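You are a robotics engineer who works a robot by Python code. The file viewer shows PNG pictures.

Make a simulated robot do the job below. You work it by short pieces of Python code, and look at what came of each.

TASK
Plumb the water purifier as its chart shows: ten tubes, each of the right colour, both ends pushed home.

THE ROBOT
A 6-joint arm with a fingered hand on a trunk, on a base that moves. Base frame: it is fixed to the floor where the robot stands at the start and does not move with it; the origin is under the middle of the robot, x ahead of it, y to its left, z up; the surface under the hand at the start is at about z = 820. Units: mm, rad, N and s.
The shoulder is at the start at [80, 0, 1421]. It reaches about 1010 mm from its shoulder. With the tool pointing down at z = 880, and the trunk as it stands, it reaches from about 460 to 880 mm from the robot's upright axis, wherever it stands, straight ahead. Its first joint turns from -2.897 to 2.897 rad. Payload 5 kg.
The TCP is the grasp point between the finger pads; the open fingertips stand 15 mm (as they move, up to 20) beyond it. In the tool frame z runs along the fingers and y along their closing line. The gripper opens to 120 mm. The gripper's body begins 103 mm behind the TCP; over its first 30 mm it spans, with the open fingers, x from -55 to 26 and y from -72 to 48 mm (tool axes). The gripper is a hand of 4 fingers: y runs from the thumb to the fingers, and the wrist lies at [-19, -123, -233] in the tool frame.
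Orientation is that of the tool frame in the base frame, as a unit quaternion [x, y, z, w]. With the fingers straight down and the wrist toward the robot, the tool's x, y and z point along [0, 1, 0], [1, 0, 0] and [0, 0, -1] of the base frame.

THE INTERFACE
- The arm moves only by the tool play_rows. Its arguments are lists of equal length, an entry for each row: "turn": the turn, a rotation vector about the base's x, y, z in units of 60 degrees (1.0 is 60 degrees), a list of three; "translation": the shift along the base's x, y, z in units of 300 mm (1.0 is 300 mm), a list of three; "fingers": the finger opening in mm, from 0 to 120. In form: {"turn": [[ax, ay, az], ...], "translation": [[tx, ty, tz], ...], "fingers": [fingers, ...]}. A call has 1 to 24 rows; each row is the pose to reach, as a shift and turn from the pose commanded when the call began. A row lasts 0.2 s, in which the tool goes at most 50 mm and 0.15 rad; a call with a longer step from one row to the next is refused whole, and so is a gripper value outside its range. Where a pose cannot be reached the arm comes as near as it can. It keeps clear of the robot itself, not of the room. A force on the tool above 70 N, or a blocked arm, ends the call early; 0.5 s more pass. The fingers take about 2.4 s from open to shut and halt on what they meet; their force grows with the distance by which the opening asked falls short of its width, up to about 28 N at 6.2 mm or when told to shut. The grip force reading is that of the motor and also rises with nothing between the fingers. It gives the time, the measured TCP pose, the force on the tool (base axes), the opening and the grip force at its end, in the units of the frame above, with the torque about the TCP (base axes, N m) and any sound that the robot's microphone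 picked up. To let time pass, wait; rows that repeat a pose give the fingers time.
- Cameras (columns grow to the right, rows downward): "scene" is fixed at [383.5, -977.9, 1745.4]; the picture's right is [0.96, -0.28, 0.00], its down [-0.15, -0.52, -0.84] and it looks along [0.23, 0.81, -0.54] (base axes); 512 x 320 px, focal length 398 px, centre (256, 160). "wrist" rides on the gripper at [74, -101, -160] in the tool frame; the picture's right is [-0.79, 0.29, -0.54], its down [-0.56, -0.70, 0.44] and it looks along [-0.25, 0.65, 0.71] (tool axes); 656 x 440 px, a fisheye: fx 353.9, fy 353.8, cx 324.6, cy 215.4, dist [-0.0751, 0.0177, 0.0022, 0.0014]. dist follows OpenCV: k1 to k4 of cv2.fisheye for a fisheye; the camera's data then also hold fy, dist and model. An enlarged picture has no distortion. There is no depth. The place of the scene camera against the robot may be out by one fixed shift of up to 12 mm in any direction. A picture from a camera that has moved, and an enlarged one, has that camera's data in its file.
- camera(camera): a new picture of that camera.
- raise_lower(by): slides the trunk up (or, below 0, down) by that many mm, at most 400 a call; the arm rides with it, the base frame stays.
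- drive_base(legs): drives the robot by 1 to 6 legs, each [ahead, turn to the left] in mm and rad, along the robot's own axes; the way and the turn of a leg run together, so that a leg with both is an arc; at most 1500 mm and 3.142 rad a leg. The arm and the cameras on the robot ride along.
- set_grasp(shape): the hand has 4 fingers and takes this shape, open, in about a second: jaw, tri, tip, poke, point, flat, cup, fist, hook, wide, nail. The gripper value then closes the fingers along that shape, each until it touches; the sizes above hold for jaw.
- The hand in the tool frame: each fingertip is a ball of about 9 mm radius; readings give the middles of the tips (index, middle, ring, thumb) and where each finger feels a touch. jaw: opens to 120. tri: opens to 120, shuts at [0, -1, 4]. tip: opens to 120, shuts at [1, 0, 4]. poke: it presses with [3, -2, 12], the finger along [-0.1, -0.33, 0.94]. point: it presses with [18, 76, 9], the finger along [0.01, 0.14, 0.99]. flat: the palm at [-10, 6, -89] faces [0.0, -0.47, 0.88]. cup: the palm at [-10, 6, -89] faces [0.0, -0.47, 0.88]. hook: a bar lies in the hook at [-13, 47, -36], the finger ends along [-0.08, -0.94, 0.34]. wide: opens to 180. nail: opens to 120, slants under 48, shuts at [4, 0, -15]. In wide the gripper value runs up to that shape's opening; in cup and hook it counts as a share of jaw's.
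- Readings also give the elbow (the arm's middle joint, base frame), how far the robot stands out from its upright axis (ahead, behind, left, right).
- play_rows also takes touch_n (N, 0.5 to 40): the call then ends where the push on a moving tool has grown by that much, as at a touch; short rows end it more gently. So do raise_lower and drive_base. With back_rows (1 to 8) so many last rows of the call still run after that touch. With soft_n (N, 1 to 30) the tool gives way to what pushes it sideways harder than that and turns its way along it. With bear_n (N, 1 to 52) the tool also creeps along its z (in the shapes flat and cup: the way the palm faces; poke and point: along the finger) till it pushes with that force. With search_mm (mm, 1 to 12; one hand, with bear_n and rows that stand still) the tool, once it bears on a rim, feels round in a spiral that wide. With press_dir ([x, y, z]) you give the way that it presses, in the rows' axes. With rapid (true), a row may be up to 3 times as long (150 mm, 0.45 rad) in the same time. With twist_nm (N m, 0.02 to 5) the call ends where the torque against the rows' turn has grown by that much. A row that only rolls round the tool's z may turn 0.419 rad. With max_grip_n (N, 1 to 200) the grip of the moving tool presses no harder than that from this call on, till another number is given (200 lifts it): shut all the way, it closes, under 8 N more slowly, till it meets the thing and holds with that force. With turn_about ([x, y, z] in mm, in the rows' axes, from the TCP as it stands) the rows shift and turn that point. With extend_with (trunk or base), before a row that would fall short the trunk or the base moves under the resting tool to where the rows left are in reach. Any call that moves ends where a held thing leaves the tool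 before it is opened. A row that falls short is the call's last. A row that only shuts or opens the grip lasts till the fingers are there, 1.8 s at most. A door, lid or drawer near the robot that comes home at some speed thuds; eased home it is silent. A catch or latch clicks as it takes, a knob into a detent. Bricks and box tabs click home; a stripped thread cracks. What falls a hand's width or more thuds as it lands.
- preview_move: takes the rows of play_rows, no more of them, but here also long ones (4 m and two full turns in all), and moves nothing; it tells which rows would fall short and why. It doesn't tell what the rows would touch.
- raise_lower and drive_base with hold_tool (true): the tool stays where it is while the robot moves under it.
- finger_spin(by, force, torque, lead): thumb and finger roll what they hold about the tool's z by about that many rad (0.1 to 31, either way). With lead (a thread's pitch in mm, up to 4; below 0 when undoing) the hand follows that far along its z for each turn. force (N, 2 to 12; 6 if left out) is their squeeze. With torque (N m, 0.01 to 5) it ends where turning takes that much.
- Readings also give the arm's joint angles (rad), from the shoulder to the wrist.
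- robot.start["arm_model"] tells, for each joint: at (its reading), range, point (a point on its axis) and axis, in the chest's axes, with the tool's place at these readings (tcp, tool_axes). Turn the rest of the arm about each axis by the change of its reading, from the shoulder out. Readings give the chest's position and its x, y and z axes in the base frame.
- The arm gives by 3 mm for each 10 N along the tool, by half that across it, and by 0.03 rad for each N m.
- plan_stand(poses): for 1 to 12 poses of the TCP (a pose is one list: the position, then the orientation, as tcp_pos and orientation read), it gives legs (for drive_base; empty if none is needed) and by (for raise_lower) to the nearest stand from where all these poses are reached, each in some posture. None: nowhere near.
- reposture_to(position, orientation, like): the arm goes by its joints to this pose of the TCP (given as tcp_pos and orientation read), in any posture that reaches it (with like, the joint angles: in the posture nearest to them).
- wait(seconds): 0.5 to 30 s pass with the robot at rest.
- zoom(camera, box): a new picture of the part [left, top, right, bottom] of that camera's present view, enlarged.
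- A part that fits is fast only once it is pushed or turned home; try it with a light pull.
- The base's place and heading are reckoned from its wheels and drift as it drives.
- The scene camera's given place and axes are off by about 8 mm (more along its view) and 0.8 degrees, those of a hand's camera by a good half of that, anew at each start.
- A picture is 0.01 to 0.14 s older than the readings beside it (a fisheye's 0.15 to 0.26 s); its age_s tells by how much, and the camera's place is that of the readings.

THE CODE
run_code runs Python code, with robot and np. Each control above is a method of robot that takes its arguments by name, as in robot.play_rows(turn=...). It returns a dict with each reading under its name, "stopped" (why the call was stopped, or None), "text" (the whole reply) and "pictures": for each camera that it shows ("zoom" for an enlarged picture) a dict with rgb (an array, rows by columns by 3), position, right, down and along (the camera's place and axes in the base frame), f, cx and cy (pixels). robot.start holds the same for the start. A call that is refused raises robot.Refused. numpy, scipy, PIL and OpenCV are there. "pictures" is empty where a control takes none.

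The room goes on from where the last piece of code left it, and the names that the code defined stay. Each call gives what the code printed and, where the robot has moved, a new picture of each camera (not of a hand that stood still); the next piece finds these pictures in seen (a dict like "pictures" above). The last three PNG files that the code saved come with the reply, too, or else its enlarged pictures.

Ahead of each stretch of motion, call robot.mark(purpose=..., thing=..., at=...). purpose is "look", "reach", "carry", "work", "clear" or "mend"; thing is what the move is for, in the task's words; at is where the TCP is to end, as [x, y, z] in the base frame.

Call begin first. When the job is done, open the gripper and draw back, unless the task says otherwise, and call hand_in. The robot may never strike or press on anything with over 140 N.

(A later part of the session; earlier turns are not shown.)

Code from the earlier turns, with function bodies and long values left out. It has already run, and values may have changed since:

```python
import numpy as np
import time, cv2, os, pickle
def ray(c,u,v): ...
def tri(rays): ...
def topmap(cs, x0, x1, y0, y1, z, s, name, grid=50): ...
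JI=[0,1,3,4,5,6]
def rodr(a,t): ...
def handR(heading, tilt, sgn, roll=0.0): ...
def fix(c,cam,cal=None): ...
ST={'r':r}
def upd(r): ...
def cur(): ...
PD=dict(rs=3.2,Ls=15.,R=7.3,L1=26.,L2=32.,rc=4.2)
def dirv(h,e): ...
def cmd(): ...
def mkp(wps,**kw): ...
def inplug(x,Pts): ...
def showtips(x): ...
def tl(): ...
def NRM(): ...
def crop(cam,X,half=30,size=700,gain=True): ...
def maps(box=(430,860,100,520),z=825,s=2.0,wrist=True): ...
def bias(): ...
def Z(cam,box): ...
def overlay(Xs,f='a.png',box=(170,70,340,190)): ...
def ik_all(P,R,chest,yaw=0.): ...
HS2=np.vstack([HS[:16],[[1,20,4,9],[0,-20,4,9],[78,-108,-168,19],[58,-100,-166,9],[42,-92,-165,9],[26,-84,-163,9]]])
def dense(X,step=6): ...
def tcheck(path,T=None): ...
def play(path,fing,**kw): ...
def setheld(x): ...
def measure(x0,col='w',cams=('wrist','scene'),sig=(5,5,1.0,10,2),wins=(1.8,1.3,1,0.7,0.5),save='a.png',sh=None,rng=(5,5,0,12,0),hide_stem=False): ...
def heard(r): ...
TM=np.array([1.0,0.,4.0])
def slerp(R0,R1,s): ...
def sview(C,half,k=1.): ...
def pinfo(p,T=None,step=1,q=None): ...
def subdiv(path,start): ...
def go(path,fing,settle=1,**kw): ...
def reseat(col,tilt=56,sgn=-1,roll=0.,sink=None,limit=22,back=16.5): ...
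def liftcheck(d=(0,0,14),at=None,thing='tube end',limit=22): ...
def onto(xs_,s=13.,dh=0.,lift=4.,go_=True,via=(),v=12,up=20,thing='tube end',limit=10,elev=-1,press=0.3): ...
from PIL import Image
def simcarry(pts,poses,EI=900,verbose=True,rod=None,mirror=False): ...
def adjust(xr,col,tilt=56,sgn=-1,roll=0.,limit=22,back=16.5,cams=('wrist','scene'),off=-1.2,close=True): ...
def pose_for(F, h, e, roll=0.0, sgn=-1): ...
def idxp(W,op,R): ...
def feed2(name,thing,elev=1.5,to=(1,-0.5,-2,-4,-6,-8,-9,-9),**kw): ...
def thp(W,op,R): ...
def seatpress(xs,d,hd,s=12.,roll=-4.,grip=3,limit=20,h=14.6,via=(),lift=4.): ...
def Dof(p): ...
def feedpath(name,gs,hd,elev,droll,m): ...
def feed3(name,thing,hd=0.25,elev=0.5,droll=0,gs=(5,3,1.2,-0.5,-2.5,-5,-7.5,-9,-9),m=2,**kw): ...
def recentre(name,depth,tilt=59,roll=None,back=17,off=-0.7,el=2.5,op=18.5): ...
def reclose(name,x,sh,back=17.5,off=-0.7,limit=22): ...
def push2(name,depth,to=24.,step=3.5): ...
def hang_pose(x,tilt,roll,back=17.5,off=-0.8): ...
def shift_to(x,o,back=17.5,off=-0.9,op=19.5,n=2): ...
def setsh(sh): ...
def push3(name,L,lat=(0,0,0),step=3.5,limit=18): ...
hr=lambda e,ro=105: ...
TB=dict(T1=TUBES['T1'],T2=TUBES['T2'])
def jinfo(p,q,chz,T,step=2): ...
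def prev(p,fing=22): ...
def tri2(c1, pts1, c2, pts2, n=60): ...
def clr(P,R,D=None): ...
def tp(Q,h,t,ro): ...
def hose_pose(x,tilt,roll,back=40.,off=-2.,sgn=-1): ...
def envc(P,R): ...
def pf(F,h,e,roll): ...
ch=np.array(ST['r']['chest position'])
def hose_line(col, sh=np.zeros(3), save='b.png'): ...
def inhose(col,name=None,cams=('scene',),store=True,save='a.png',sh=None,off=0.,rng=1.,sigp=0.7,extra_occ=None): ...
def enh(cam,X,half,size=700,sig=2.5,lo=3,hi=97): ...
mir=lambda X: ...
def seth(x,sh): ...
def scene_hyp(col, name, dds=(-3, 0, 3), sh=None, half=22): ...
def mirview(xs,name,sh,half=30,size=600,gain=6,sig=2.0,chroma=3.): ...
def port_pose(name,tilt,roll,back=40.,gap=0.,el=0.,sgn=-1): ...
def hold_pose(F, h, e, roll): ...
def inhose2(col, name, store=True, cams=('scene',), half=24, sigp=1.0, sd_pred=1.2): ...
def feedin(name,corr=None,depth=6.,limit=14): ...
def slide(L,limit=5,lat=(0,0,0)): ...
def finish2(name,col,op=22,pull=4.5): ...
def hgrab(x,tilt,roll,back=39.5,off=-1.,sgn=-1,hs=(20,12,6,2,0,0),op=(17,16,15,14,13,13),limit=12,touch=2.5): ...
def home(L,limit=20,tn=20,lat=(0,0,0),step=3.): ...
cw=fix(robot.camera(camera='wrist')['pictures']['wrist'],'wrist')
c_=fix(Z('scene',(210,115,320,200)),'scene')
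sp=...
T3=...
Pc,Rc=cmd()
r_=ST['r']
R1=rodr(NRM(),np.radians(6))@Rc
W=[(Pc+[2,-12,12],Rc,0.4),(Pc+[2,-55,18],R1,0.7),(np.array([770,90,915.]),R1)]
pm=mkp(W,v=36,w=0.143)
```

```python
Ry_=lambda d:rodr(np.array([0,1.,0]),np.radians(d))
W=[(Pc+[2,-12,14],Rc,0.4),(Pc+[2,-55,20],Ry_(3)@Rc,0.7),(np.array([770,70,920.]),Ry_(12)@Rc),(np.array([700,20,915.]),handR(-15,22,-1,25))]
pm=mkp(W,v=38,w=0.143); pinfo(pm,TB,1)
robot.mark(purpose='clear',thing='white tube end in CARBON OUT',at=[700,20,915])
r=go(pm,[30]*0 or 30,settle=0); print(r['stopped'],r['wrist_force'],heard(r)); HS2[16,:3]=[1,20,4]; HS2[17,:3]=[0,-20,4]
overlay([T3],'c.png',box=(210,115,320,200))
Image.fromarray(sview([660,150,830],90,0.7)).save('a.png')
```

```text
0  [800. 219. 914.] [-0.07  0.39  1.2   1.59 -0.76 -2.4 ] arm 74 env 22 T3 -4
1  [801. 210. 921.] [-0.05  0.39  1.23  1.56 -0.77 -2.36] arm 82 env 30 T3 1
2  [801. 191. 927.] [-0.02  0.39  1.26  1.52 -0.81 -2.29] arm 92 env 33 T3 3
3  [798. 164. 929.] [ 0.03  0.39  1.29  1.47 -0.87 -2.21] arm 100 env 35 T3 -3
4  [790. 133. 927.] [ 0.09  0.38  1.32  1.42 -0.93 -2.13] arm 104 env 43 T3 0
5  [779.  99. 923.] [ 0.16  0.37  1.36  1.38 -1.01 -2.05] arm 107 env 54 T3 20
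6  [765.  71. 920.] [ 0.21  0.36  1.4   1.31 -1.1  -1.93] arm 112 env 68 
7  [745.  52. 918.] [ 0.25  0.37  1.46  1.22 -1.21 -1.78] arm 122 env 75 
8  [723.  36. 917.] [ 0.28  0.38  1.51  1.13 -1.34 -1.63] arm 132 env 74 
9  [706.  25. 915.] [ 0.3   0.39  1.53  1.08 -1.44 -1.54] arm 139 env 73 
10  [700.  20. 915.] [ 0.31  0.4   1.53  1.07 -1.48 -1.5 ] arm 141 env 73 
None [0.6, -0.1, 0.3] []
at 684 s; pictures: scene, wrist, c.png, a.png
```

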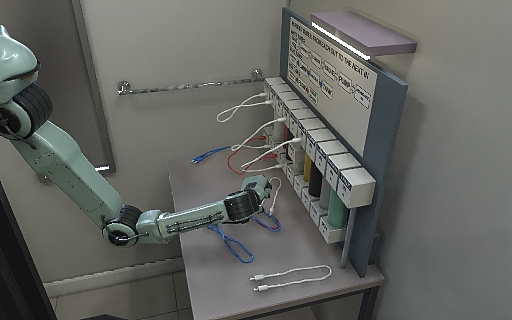

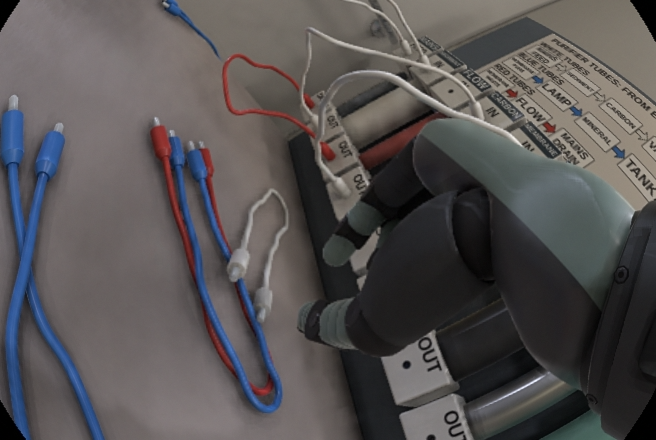

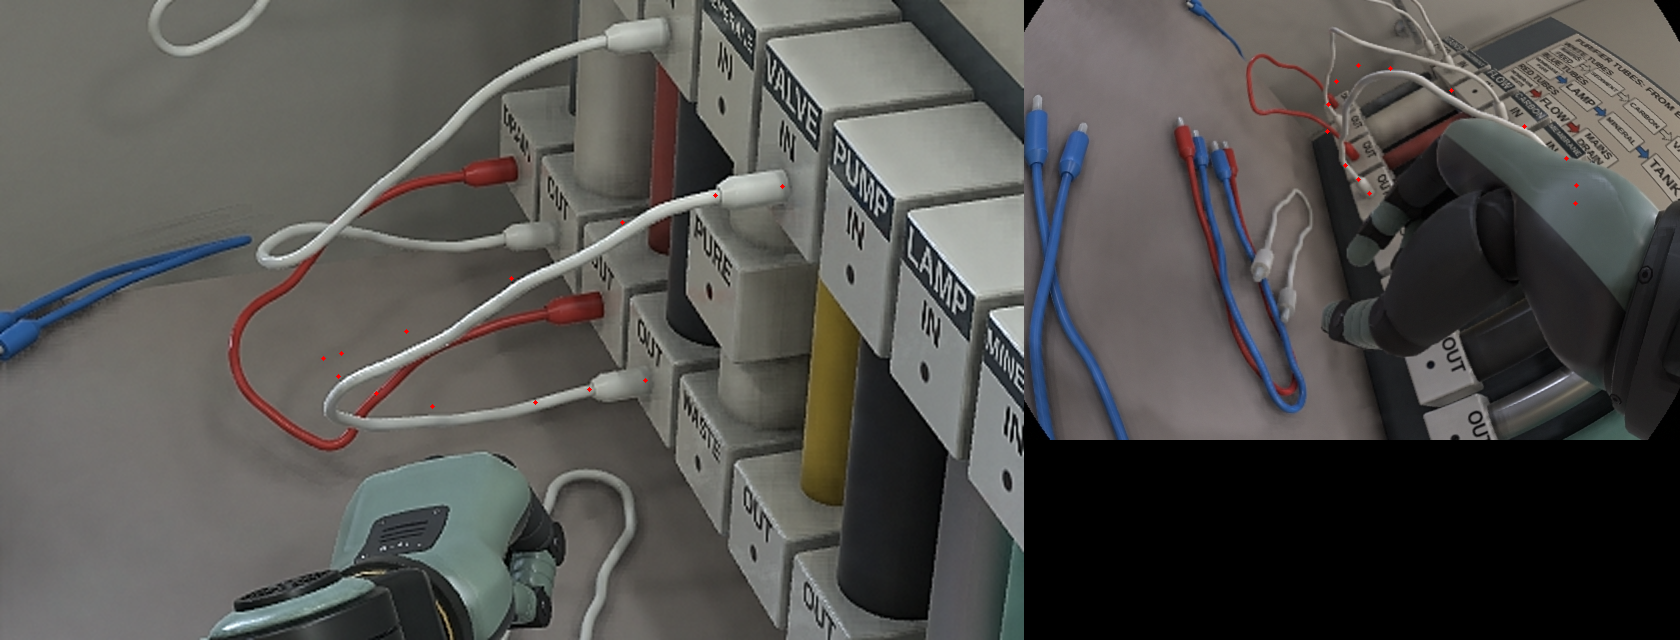

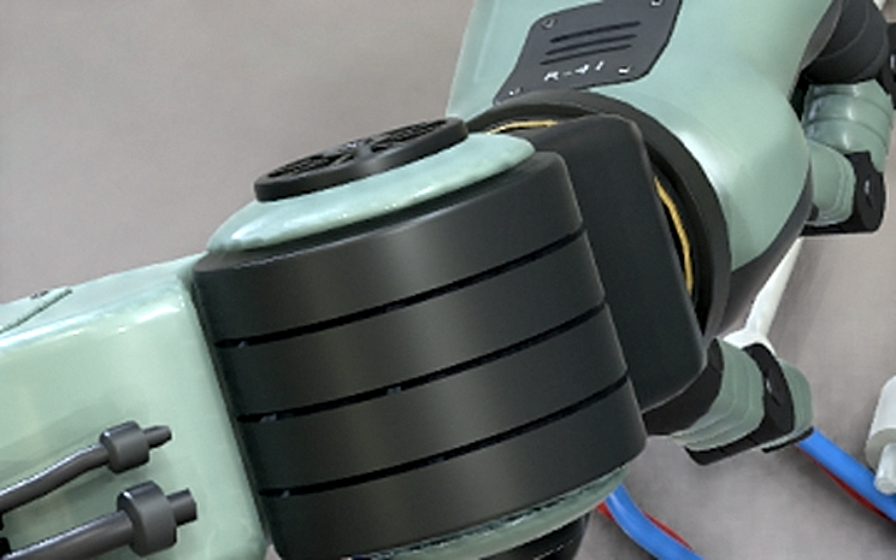

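```python
cw=fix(robot.camera(camera='wrist')['pictures']['wrist'],'wrist'); c_=fix(Z('scene',(210,115,320,200)),'scene')
def trace(c1,p1,c2,p2,step=1.5):
    # two polylines of the same tube, matched in order (dynamic time warping on the rays' distance)
    def rs(p,n):
        p=np.array(p,float); s=np.r_[0,np.cumsum(np.linalg.norm(np.diff(p,axis=0),axis=1))]; return np.c_[[np.interp(np.linspace(0,s[-1],n),s,p[:,j]) for j in (0,1)]].T
    A=[ray(c1,*q) for q in rs(p1,70)]; B=[ray(c2,*q) for q in rs(p2,70)]; X=np.zeros((70,70,3)); E=np.zeros((70,70))
    for i,a in enumerate(A):
        for j,b in enumerate(B): X[i,j],e=tri([a,b]); E[i,j]=e[0]
    C=np.full((70,70),1e9); C[0,0]=0; bk={}
    for i in range(70):
        for j in range(70):
            for di,dj in ((1,0),(0,1),(1,1)):
                if i>=di and j>=dj:
                    v=C[i-di,j-dj]+E[i,j]+0.15*np.linalg.norm(X[i,j]-X[i-di,j-dj])
                    if v<C[i,j]: C[i,j]=v; bk[i,j]=(i-di,j-dj)
    k=(69,69); out=[]
    while k!=(0,0): out.append(X[k]); k=bk[k]
    out=np.array([X[0,0]]+out[::-1]); out=np.array([out[max(0,i-3):i+4].mean(0) for i in range(0,len(out),7)]); return out
L=trace(cw,[(333,181),(320,160),(318,130),(321,100),(335,78),(365,73),(400,83),(440,105),(480,125),(515,142)],c_,np.array([(592,390),(540,400),(470,415),(400,425),(350,425),(330,410),(342,388),(400,360),(460,330),(520,288),(580,255),(640,220)])/2); print(L.round())
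ws=[cw]+[fix(Z('wrist',b),'wrist') for b in ([100,80,300,280],[150,230,350,430])]
topmap(ws,480,860,-130,280,828,2.6,'a.png')
```

```text
[[ 811.  226.  908.]
 [ 781.  220.  911.]
 [ 742.  197.  925.]
 [ 702.  174.  942.]
 [ 670.  156.  963.]
 [ 659.  140.  984.]
 [ 663.  123. 1002.]
 [ 675.  113. 1016.]
 [ 692.  106. 1029.]
 [ 709.   97. 1043.]
 [ 730.   91. 1061.]
 [ 750.   85. 1077.]
 [ 775.   99. 1085.]]
at 684 s; pictures: a.png
```

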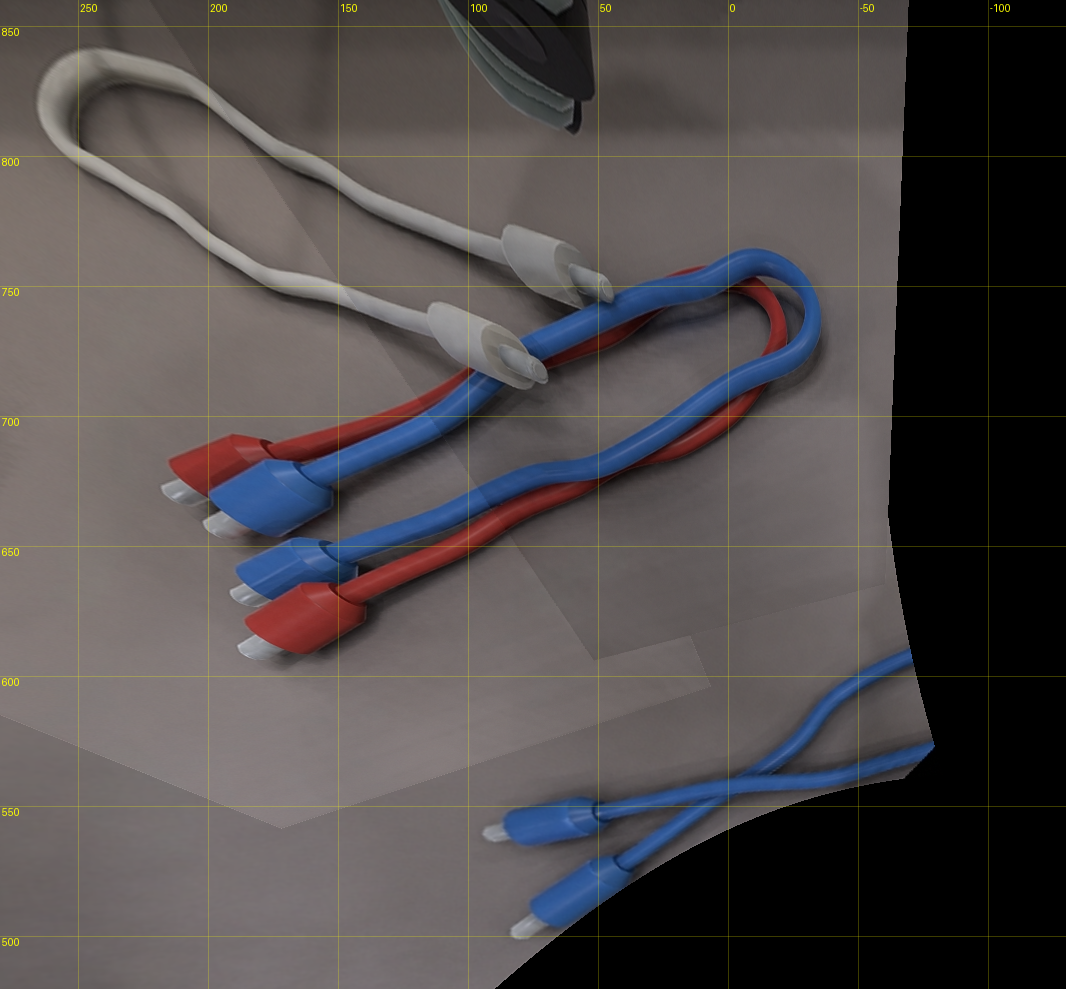

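```python
T3=np.array([(847,225,910),(816,225,909),(781,220,911),(742,197,925),(702,174,942),(670,156,963),(659,140,984),(663,123,1002),(692,106,1029),(730,91,1061),(775,76,1097),(816,71,1110),(847,71,1110.)]); TB['T3']=T3; DT={n:dense(X) for n,X in TB.items()}
xr=measure([612,176,827.3,112,0],'r',cams=('wrist',),sig=(5,5,0.3,8,2),rng=(5,5,0,8,0),save='a.png')
xbl=measure([634,178,827.3,108,0],'b',cams=('wrist',),sig=(5,5,0.3,8,3),rng=(5,5,0,8,3),save='b.png')
for s in (30,40,50,60): print(s,inplug(xr,xbl[:3]-s*dirv(xbl[3],xbl[4]))[0])
P,R,up=hose_pose(xr,21,0,40,3.5,1); print(P,[q[JI] for q in ik_all(P,R,ch)],clr(P,R))
Pc,Rc=cmd(); W=[(np.array([650,80,895.]),slerp(Rc,R,0.55)),(P+[0,0,24],R,0.8)]
pm=mkp(W,v=36,w=0.143); pinfo(pm,TB,1)
```

```text
plug [616.19 173.16 827.36 121.93   0.53] [(0.95, 113)] sd [0.17 0.51 0.29 0.29 0.23]
plug [635.7  176.49 827.31 111.95  -2.61] [(0.76, 107)] sd [0.21 0.53 0.29 0.26 0.21]
30 [-36.99 -13.13   1.65]
40 [-46.82 -11.4    2.2 ]
50 [-56.66  -9.66   2.75]
60 [-66.49  -7.93   3.3 ]
[638.63 137.15 833.85] [array([ 0.03,  0.35,  1.55,  0.62, -1.49, -0.38]), array([ 0.03,  0.35,  1.55, -2.52,  1.49,  2.76])] [272, 123, 149, 23]
0  [696.  24. 914.] [ 0.3   0.39  1.55  1.04 -1.48 -1.45] arm 142 env 73 
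1  [687.  36. 910.] [ 0.27  0.37  1.6   0.99 -1.48 -1.31] arm 142 env 69 
2  [674.  51. 905.] [ 0.24  0.35  1.65  0.91 -1.48 -1.14] arm 143 env 65 
3  [662.  66. 900.] [ 0.2   0.33  1.69  0.84 -1.5  -0.97] arm 145 env 61 T3 29
4  [652.  80. 894.] [ 0.16  0.33  1.7   0.78 -1.51 -0.82] arm 145 env 56 T3 18
5  [647.  95. 886.] [ 0.13  0.33  1.69  0.73 -1.52 -0.69] arm 144 env 49 T3 10
6  [644. 108. 877.] [ 0.09  0.34  1.67  0.69 -1.53 -0.58] arm 142 env 41 T3 10
7  [642. 122. 868.] [ 0.06  0.35  1.64  0.65 -1.53 -0.46] arm 140 env 33 T3 8
8  [639. 133. 861.] [ 0.04  0.36  1.61  0.62 -1.54 -0.38] arm 138 env 27 T3 10
9  [639. 137. 858.] [ 0.03  0.36  1.6   0.62 -1.54 -0.35] arm 137 env 25 T3 9
at 684 s; pictures: a.png, b.png
```

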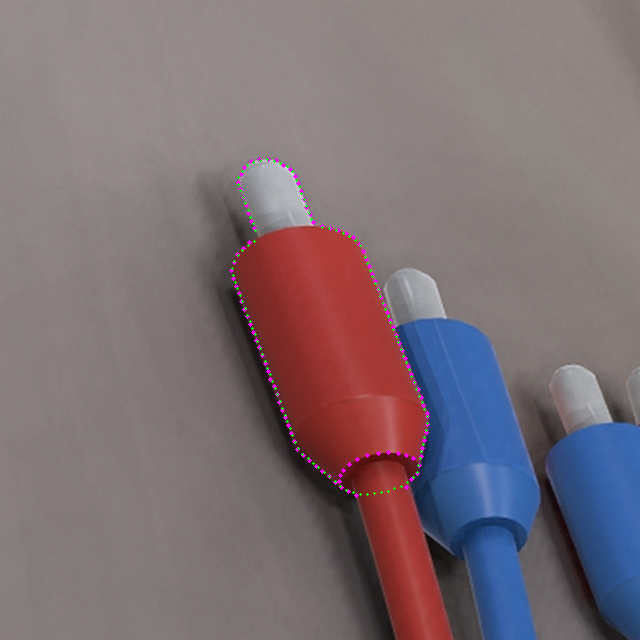

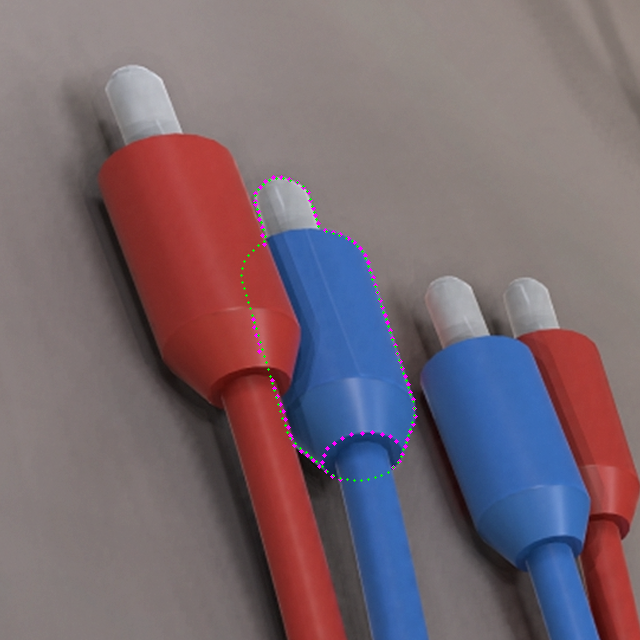

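```python
P,R,up=hose_pose(xr,21,0,43,3.7,1); lf=np.cross([0,0,1],dirv(xr[3],0))
W=[(np.array([645,75,890.]),slerp(Rc,R,0.6)),(P+[0,0,19]+lf*12,R,0.8)]
pm=mkp(W,v=36,w=0.143); tcheck(pm,TB)
robot.mark(purpose='reach',thing='red tube end (WASTE to FLOW IN)',at=P.round().tolist())
r=go(pm,14); tl(); print(r['stopped'],r['wrist_force'],bias())
xr=measure(xr,'r',cams=('wrist',),sig=(3,3,0.3,5,2),rng=(3,3,0,4,0),save='a.png'); showtips(xr)
Image.fromarray(np.hstack([crop('wrist',xr[:3]-43*dirv(xr[3],0),35),crop('scene',xr[:3]-43*dirv(xr[3],0),40)])).save('b.png')
```

```text
tubes: ['T3 17 (row 7, ball 11, [ 663.  124. 1001.])']
   idx [1.6, 15.1, 5.5] thb [-0.3, -16.4, 3.4] touch None None gap 14.2 grip 0.1
None [-0.2, -0.6, -0.1] [ 0.33  0.77 -0.31]
plug [614.5  173.78 827.32 121.35   1.43] [(1.0, 108)] sd [0.13 0.13 0.28 0.45 0.75]
  tips (fwd,left,up) [-42.03  -5.11  21.16 -45.    26.35  22.58] touch [None, None]
at 686 s; pictures: scene, wrist, a.png, b.png
```

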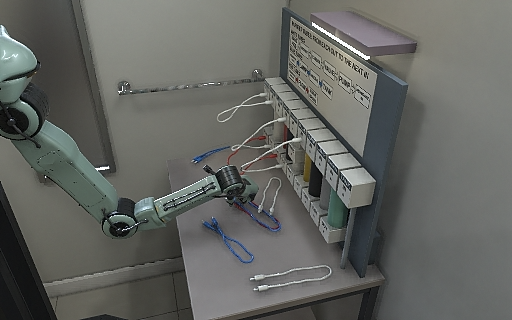

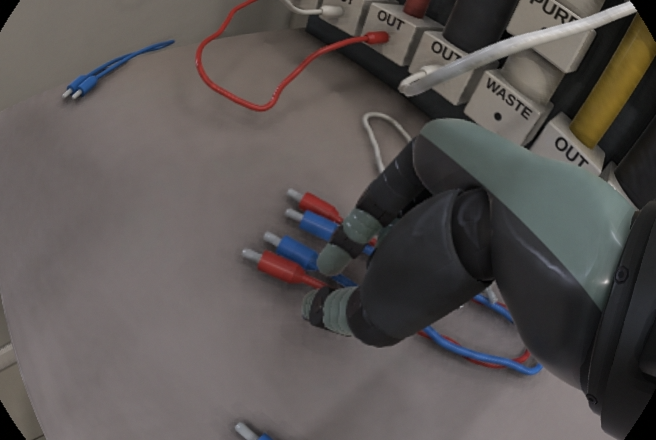

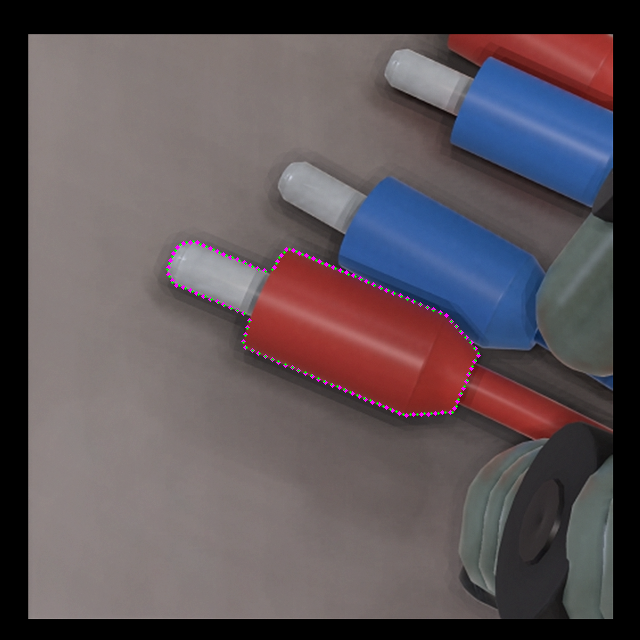

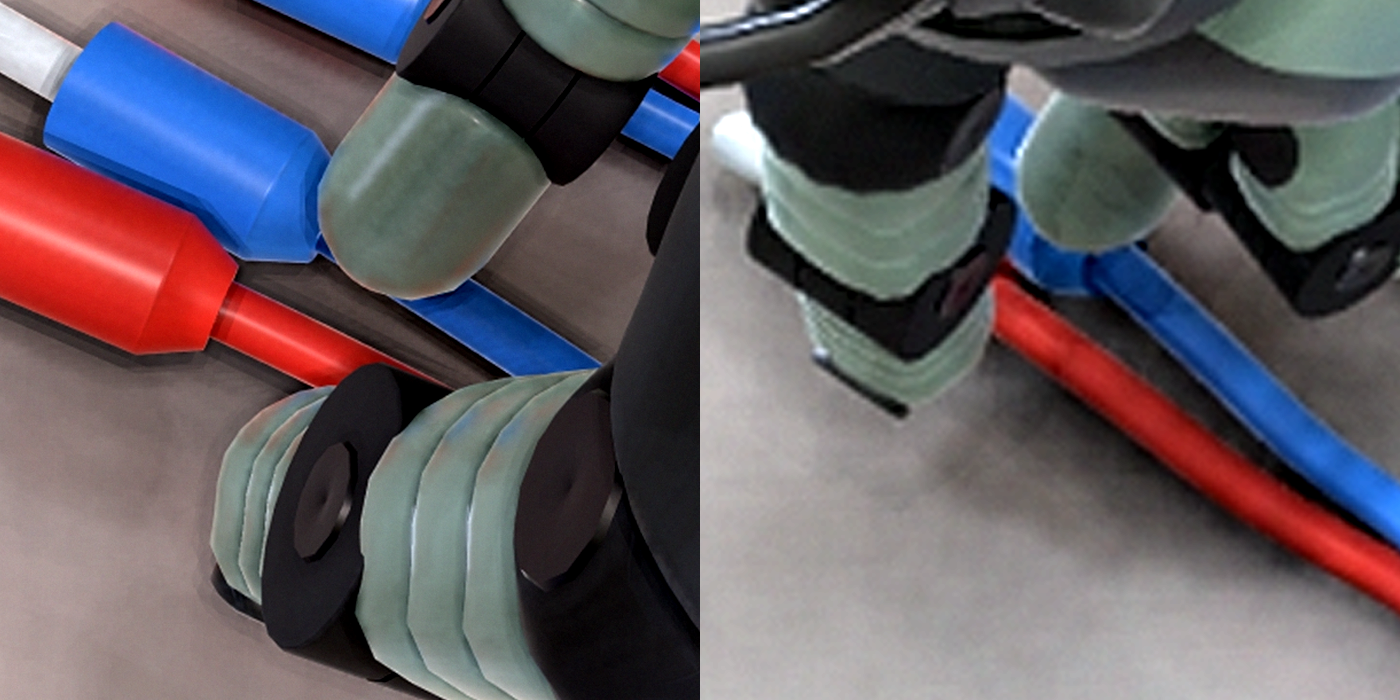

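```python
Pc,Rc=cmd(); a=dirv(xr[3],0); lf=np.cross([0,0,1],a); ti=np.array(ST['r']['fingertips'][0]); B0=xr[:3]-43*a; b=bias()
def ip(l,z): Q=B0+lf*l; Q[2]=z; return Q-Rc@ti-b,Rc
r=play([ip(*v) for v in ((-3.5,842),(-3.5,838.5),(-6,836.5),(-9.5,834),(-12.5,832),(-14,830.8),(-14.5,830),(-14.5,830))],14,touch_n=3); print(r['stopped'],r['wrist_force']); showtips(xr)
Image.fromarray(np.hstack([crop('wrist',xr[:3]-43*dirv(xr[3],0),35),crop('scene',xr[:3]-43*dirv(xr[3],0),40)])).save('b.png')
```

```text
None [0.3, 0.5, 3.2]
  tips (fwd,left,up) [-43.24 -13.96   5.58 -46.31  18.2    6.34] touch [array([-38.03, -20.78,   0.63]), None]
at 688 s; pictures: scene, wrist, b.png
```

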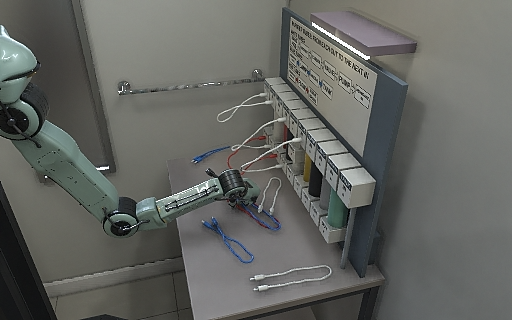

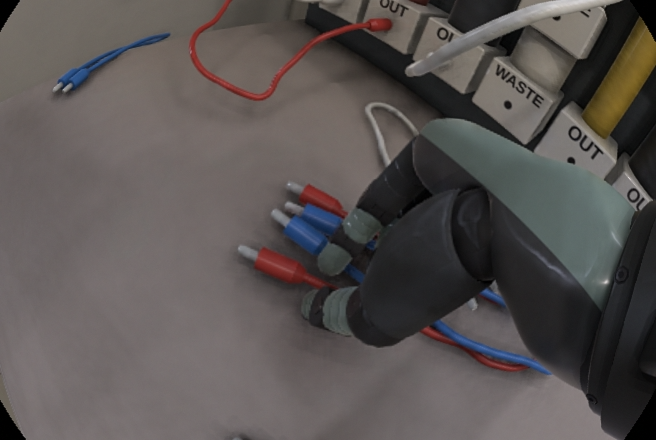

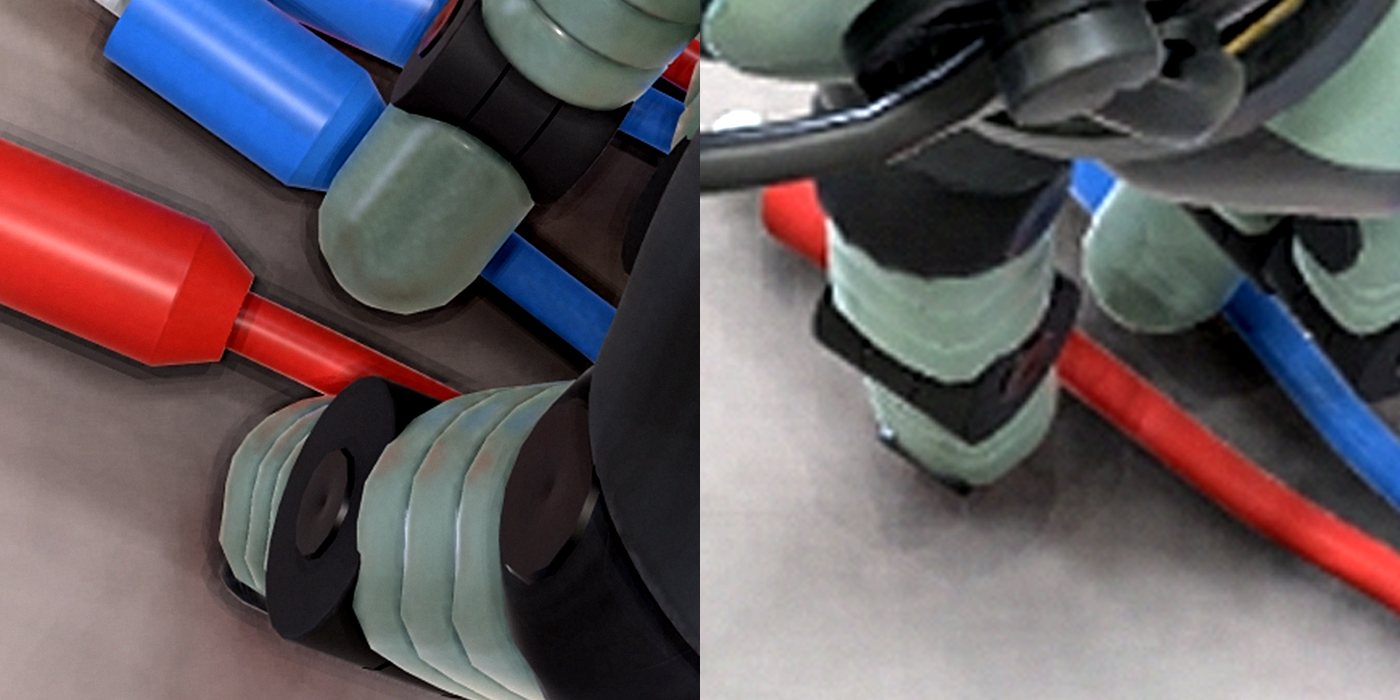

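```python
Pc,Rc=cmd()
r=play([(Pc-lf*0.8,Rc)]*2,0,max_grip_n=12,bear_n=4,press_dir=[0,0,-1]); tl(); showtips(xr); print(r['wrist_force'])
setheld(xr); Pc,Rc=cmd()
robot.mark(purpose='carry',thing='red tube end to WASTE',at=[800,148,912])
r=play([(Pc+[0,0,h]+a*h*0.5,Rc) for h in (3,8,14,18,18)],0,max_grip_n=12); tl(); print(r['wrist_force'])
Image.fromarray(np.hstack([crop('wrist',cur()[0]+a*15,45),crop('scene',cur()[0],50)])).save('b.png')
```

```text
idx [4.0, 2.8, 4.0] thb [0.9, -10.1, 4.8] touch None [-3.5, -10.5, 13.1] gap 0.0 grip 12.0
  tips (fwd,left,up) [-41.15  -1.73   8.24 -44.01  11.13   6.45] touch [None, array([-45.32,  11.52,  -2.85])]
[-1.8, -1.5, 4.3]
   idx [2.6, 5.3, 3.9] thb [0.3, -7.4, 4.4] touch None None gap 0.0 grip 11.8
[0.0, -0.2, -0.5]
at 691 s; pictures: scene, wrist, b.png
```

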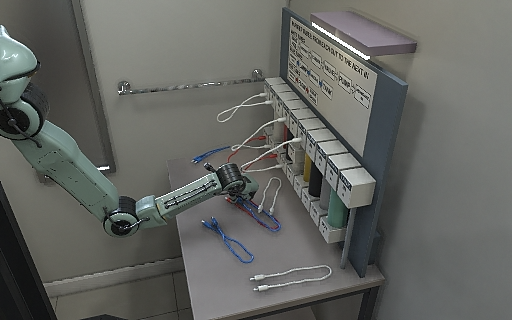

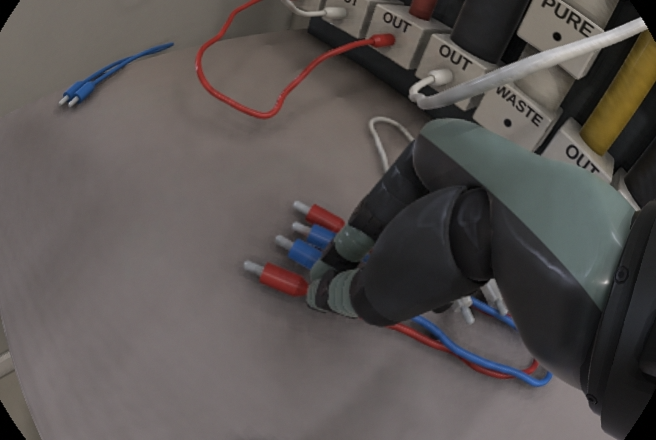

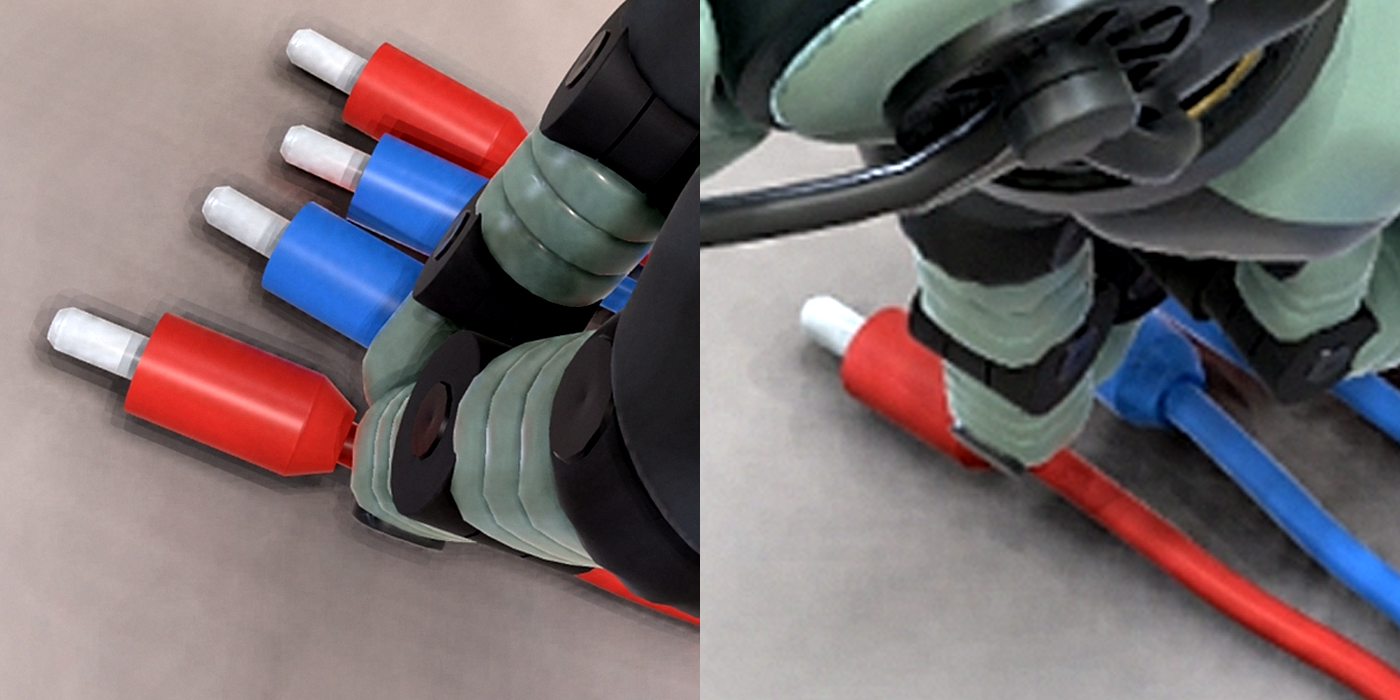

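```python
robot.mark(purpose='mend',thing='red tube end (WASTE to FLOW IN)',at=(cmd()[0]-[0,0,18]).round().tolist())
xr=measure(xr,'r',cams=('wrist',),sig=(4,4,0.3,6,3),rng=(5,5,0,6,0),save='a.png'); showtips(xr)
xbl=measure([647,178,827.3,115,0],'b',cams=('wrist',),sig=(5,5,0.5,8,3),rng=(6,6,0,8,3),save='b.png')
for s in (24,30,40): print(s,inplug(xr,xbl[:3]-s*dirv(xbl[3],xbl[4]))[0])
```

```text
plug [613.29 176.8  827.4  122.1    0.18] [(1.0, 99)] sd [0.13 0.13 0.29 0.54 0.97]
  tips (fwd,left,up) [-37.12  -3.73  22.33 -39.16   8.96  21.04] touch [None, None]
plug [642.07 181.75 827.43 111.88  -1.29] [(1.0, 73)] sd [0.26 0.24 0.49 0.64 0.93]
24 [-34.72 -22.75   0.68]
30 [-40.62 -21.69   0.83]
40 [-50.46 -19.91   1.08]
at 691 s; pictures: a.png, b.png
```

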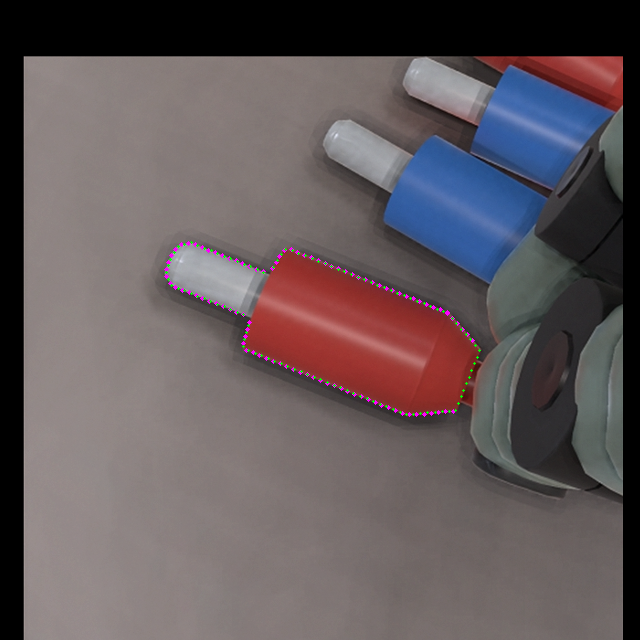

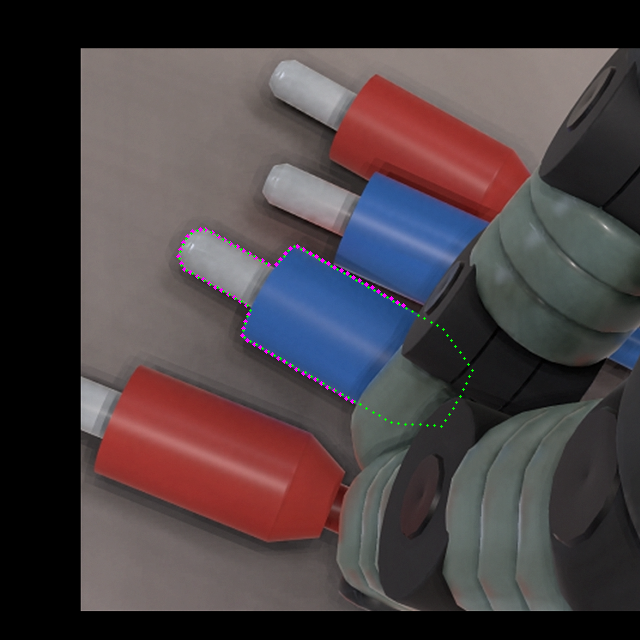

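```python
import inspect
print(cur()[0],cmd()[0],bias(),ST['r']['joint angles'],TM,PD,xr,xbl)
maps(box=(430,860,-310,530),z=825,s=1.4,wrist=False)
Image.fromarray(np.hstack([crop(k,xr[:3]-25*dirv(xr[3],0),60,800) for k in ('wrist','scene')])).save('a.png')
Image.fromarray(cv2.resize(robot.camera(camera='wrist')['pictures']['wrist']['rgb'],None,fx=2,fy=2,interpolation=cv2.INTER_CUBIC)).save('b.png')
```

```text
[633.8 141.2 852.3] [633.22 141.19 854.8 ] [ 0.58  0.01 -2.5 ] [0.023, 0.347, 0.0, 1.604, 0.613, -1.531, -0.349] [1. 0. 4.] {'rs': 3.15, 'Ls': 13.8, 'R': 7.28, 'L1': 23.7, 'L2': 29.7, 'rc': 4.35} [613.29 176.8  827.4  122.1    0.18] [642.07 181.75 827.43 111.88  -1.29]
at 691 s; pictures: map.png, a.png, b.png
```

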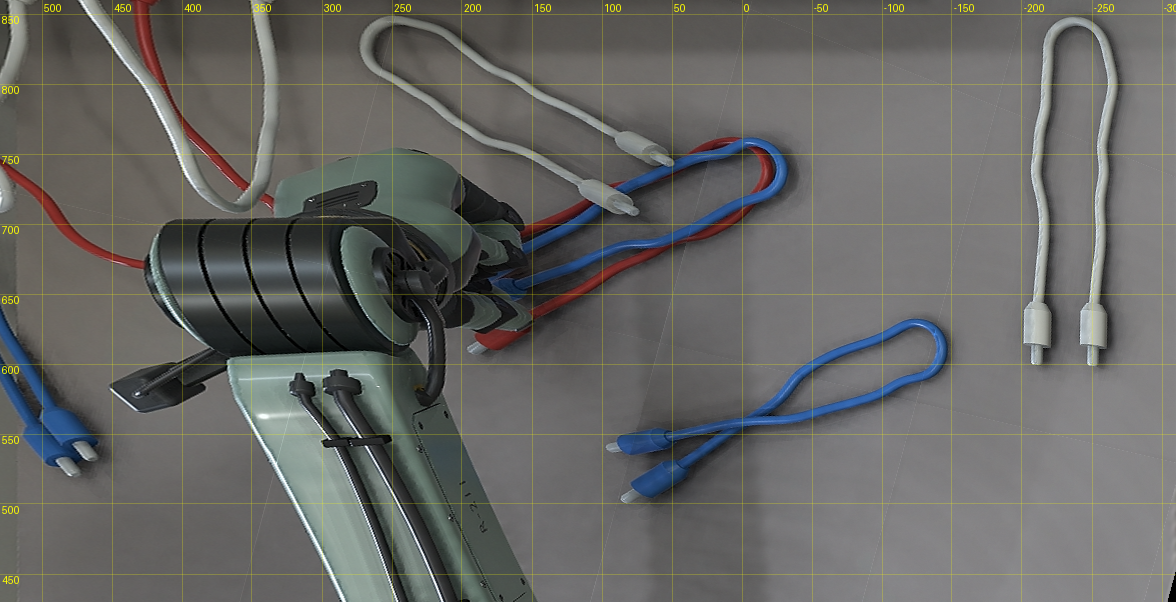

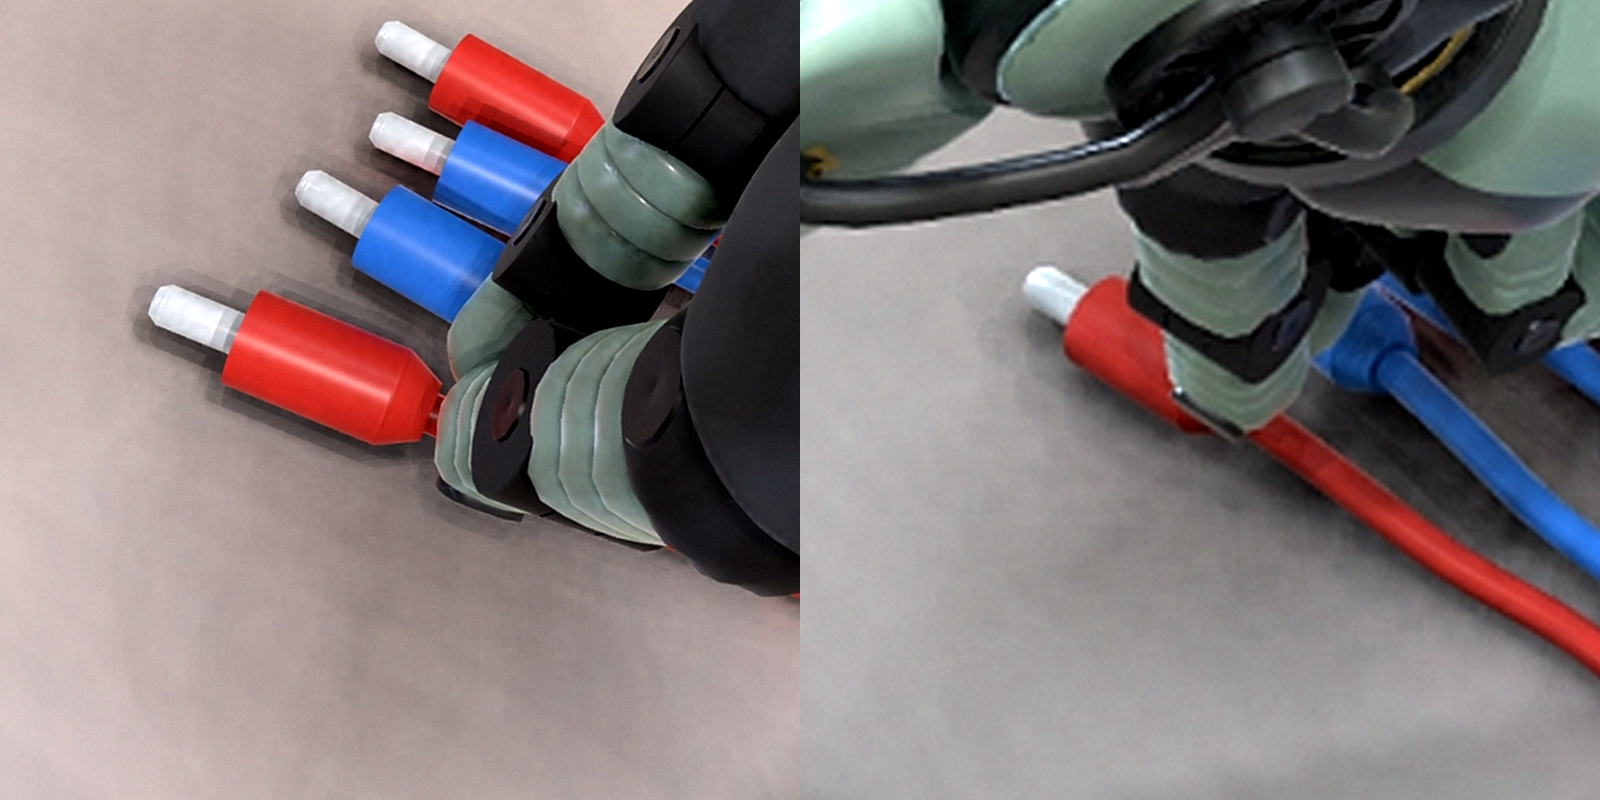

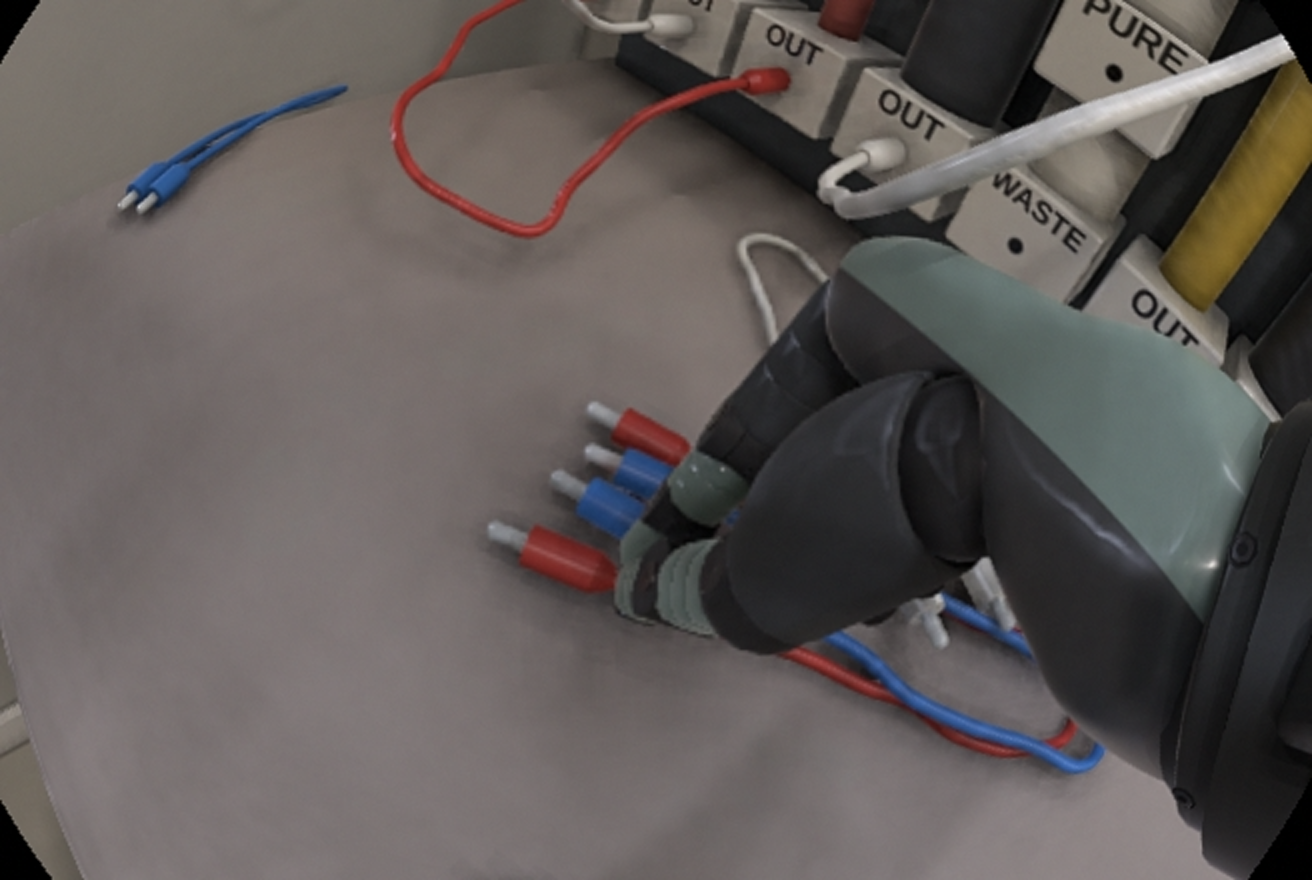

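```python
print(clr(*cur()))
robot.mark(purpose='mend',thing='red tube end',at=[634,143,845])
r=upd(robot.set_grasp(shape='nail')); tl()
r=play([cmd()],17,max_grip_n=12); tl(); showtips(xr); print(r['wrist_force'],cur()[0])
P,R=cur(); X=P+R@np.array([4,0,-5.])
Image.fromarray(np.hstack([crop(k,X,45,800) for k in ('wrist','scene')])).save('a.png')
```

```text
[261, 111, 148, 7]
   idx [-0.4, 63.2, 5.0] thb [0.2, -60.9, 4.8] touch None None gap 111.1 grip 0.0
   idx [3.8, 17.2, -15.4] thb [2.7, -20.3, -16.8] touch None None gap 17.9 grip 0.1
  tips (fwd,left,up) [-42.98 -15.61  40.77 -44.72  21.88  41.67] touch [None, None]
[-0.6, 0.0, -0.8] [633.8 141.1 852.3]
at 695 s; pictures: scene, wrist, a.png
```

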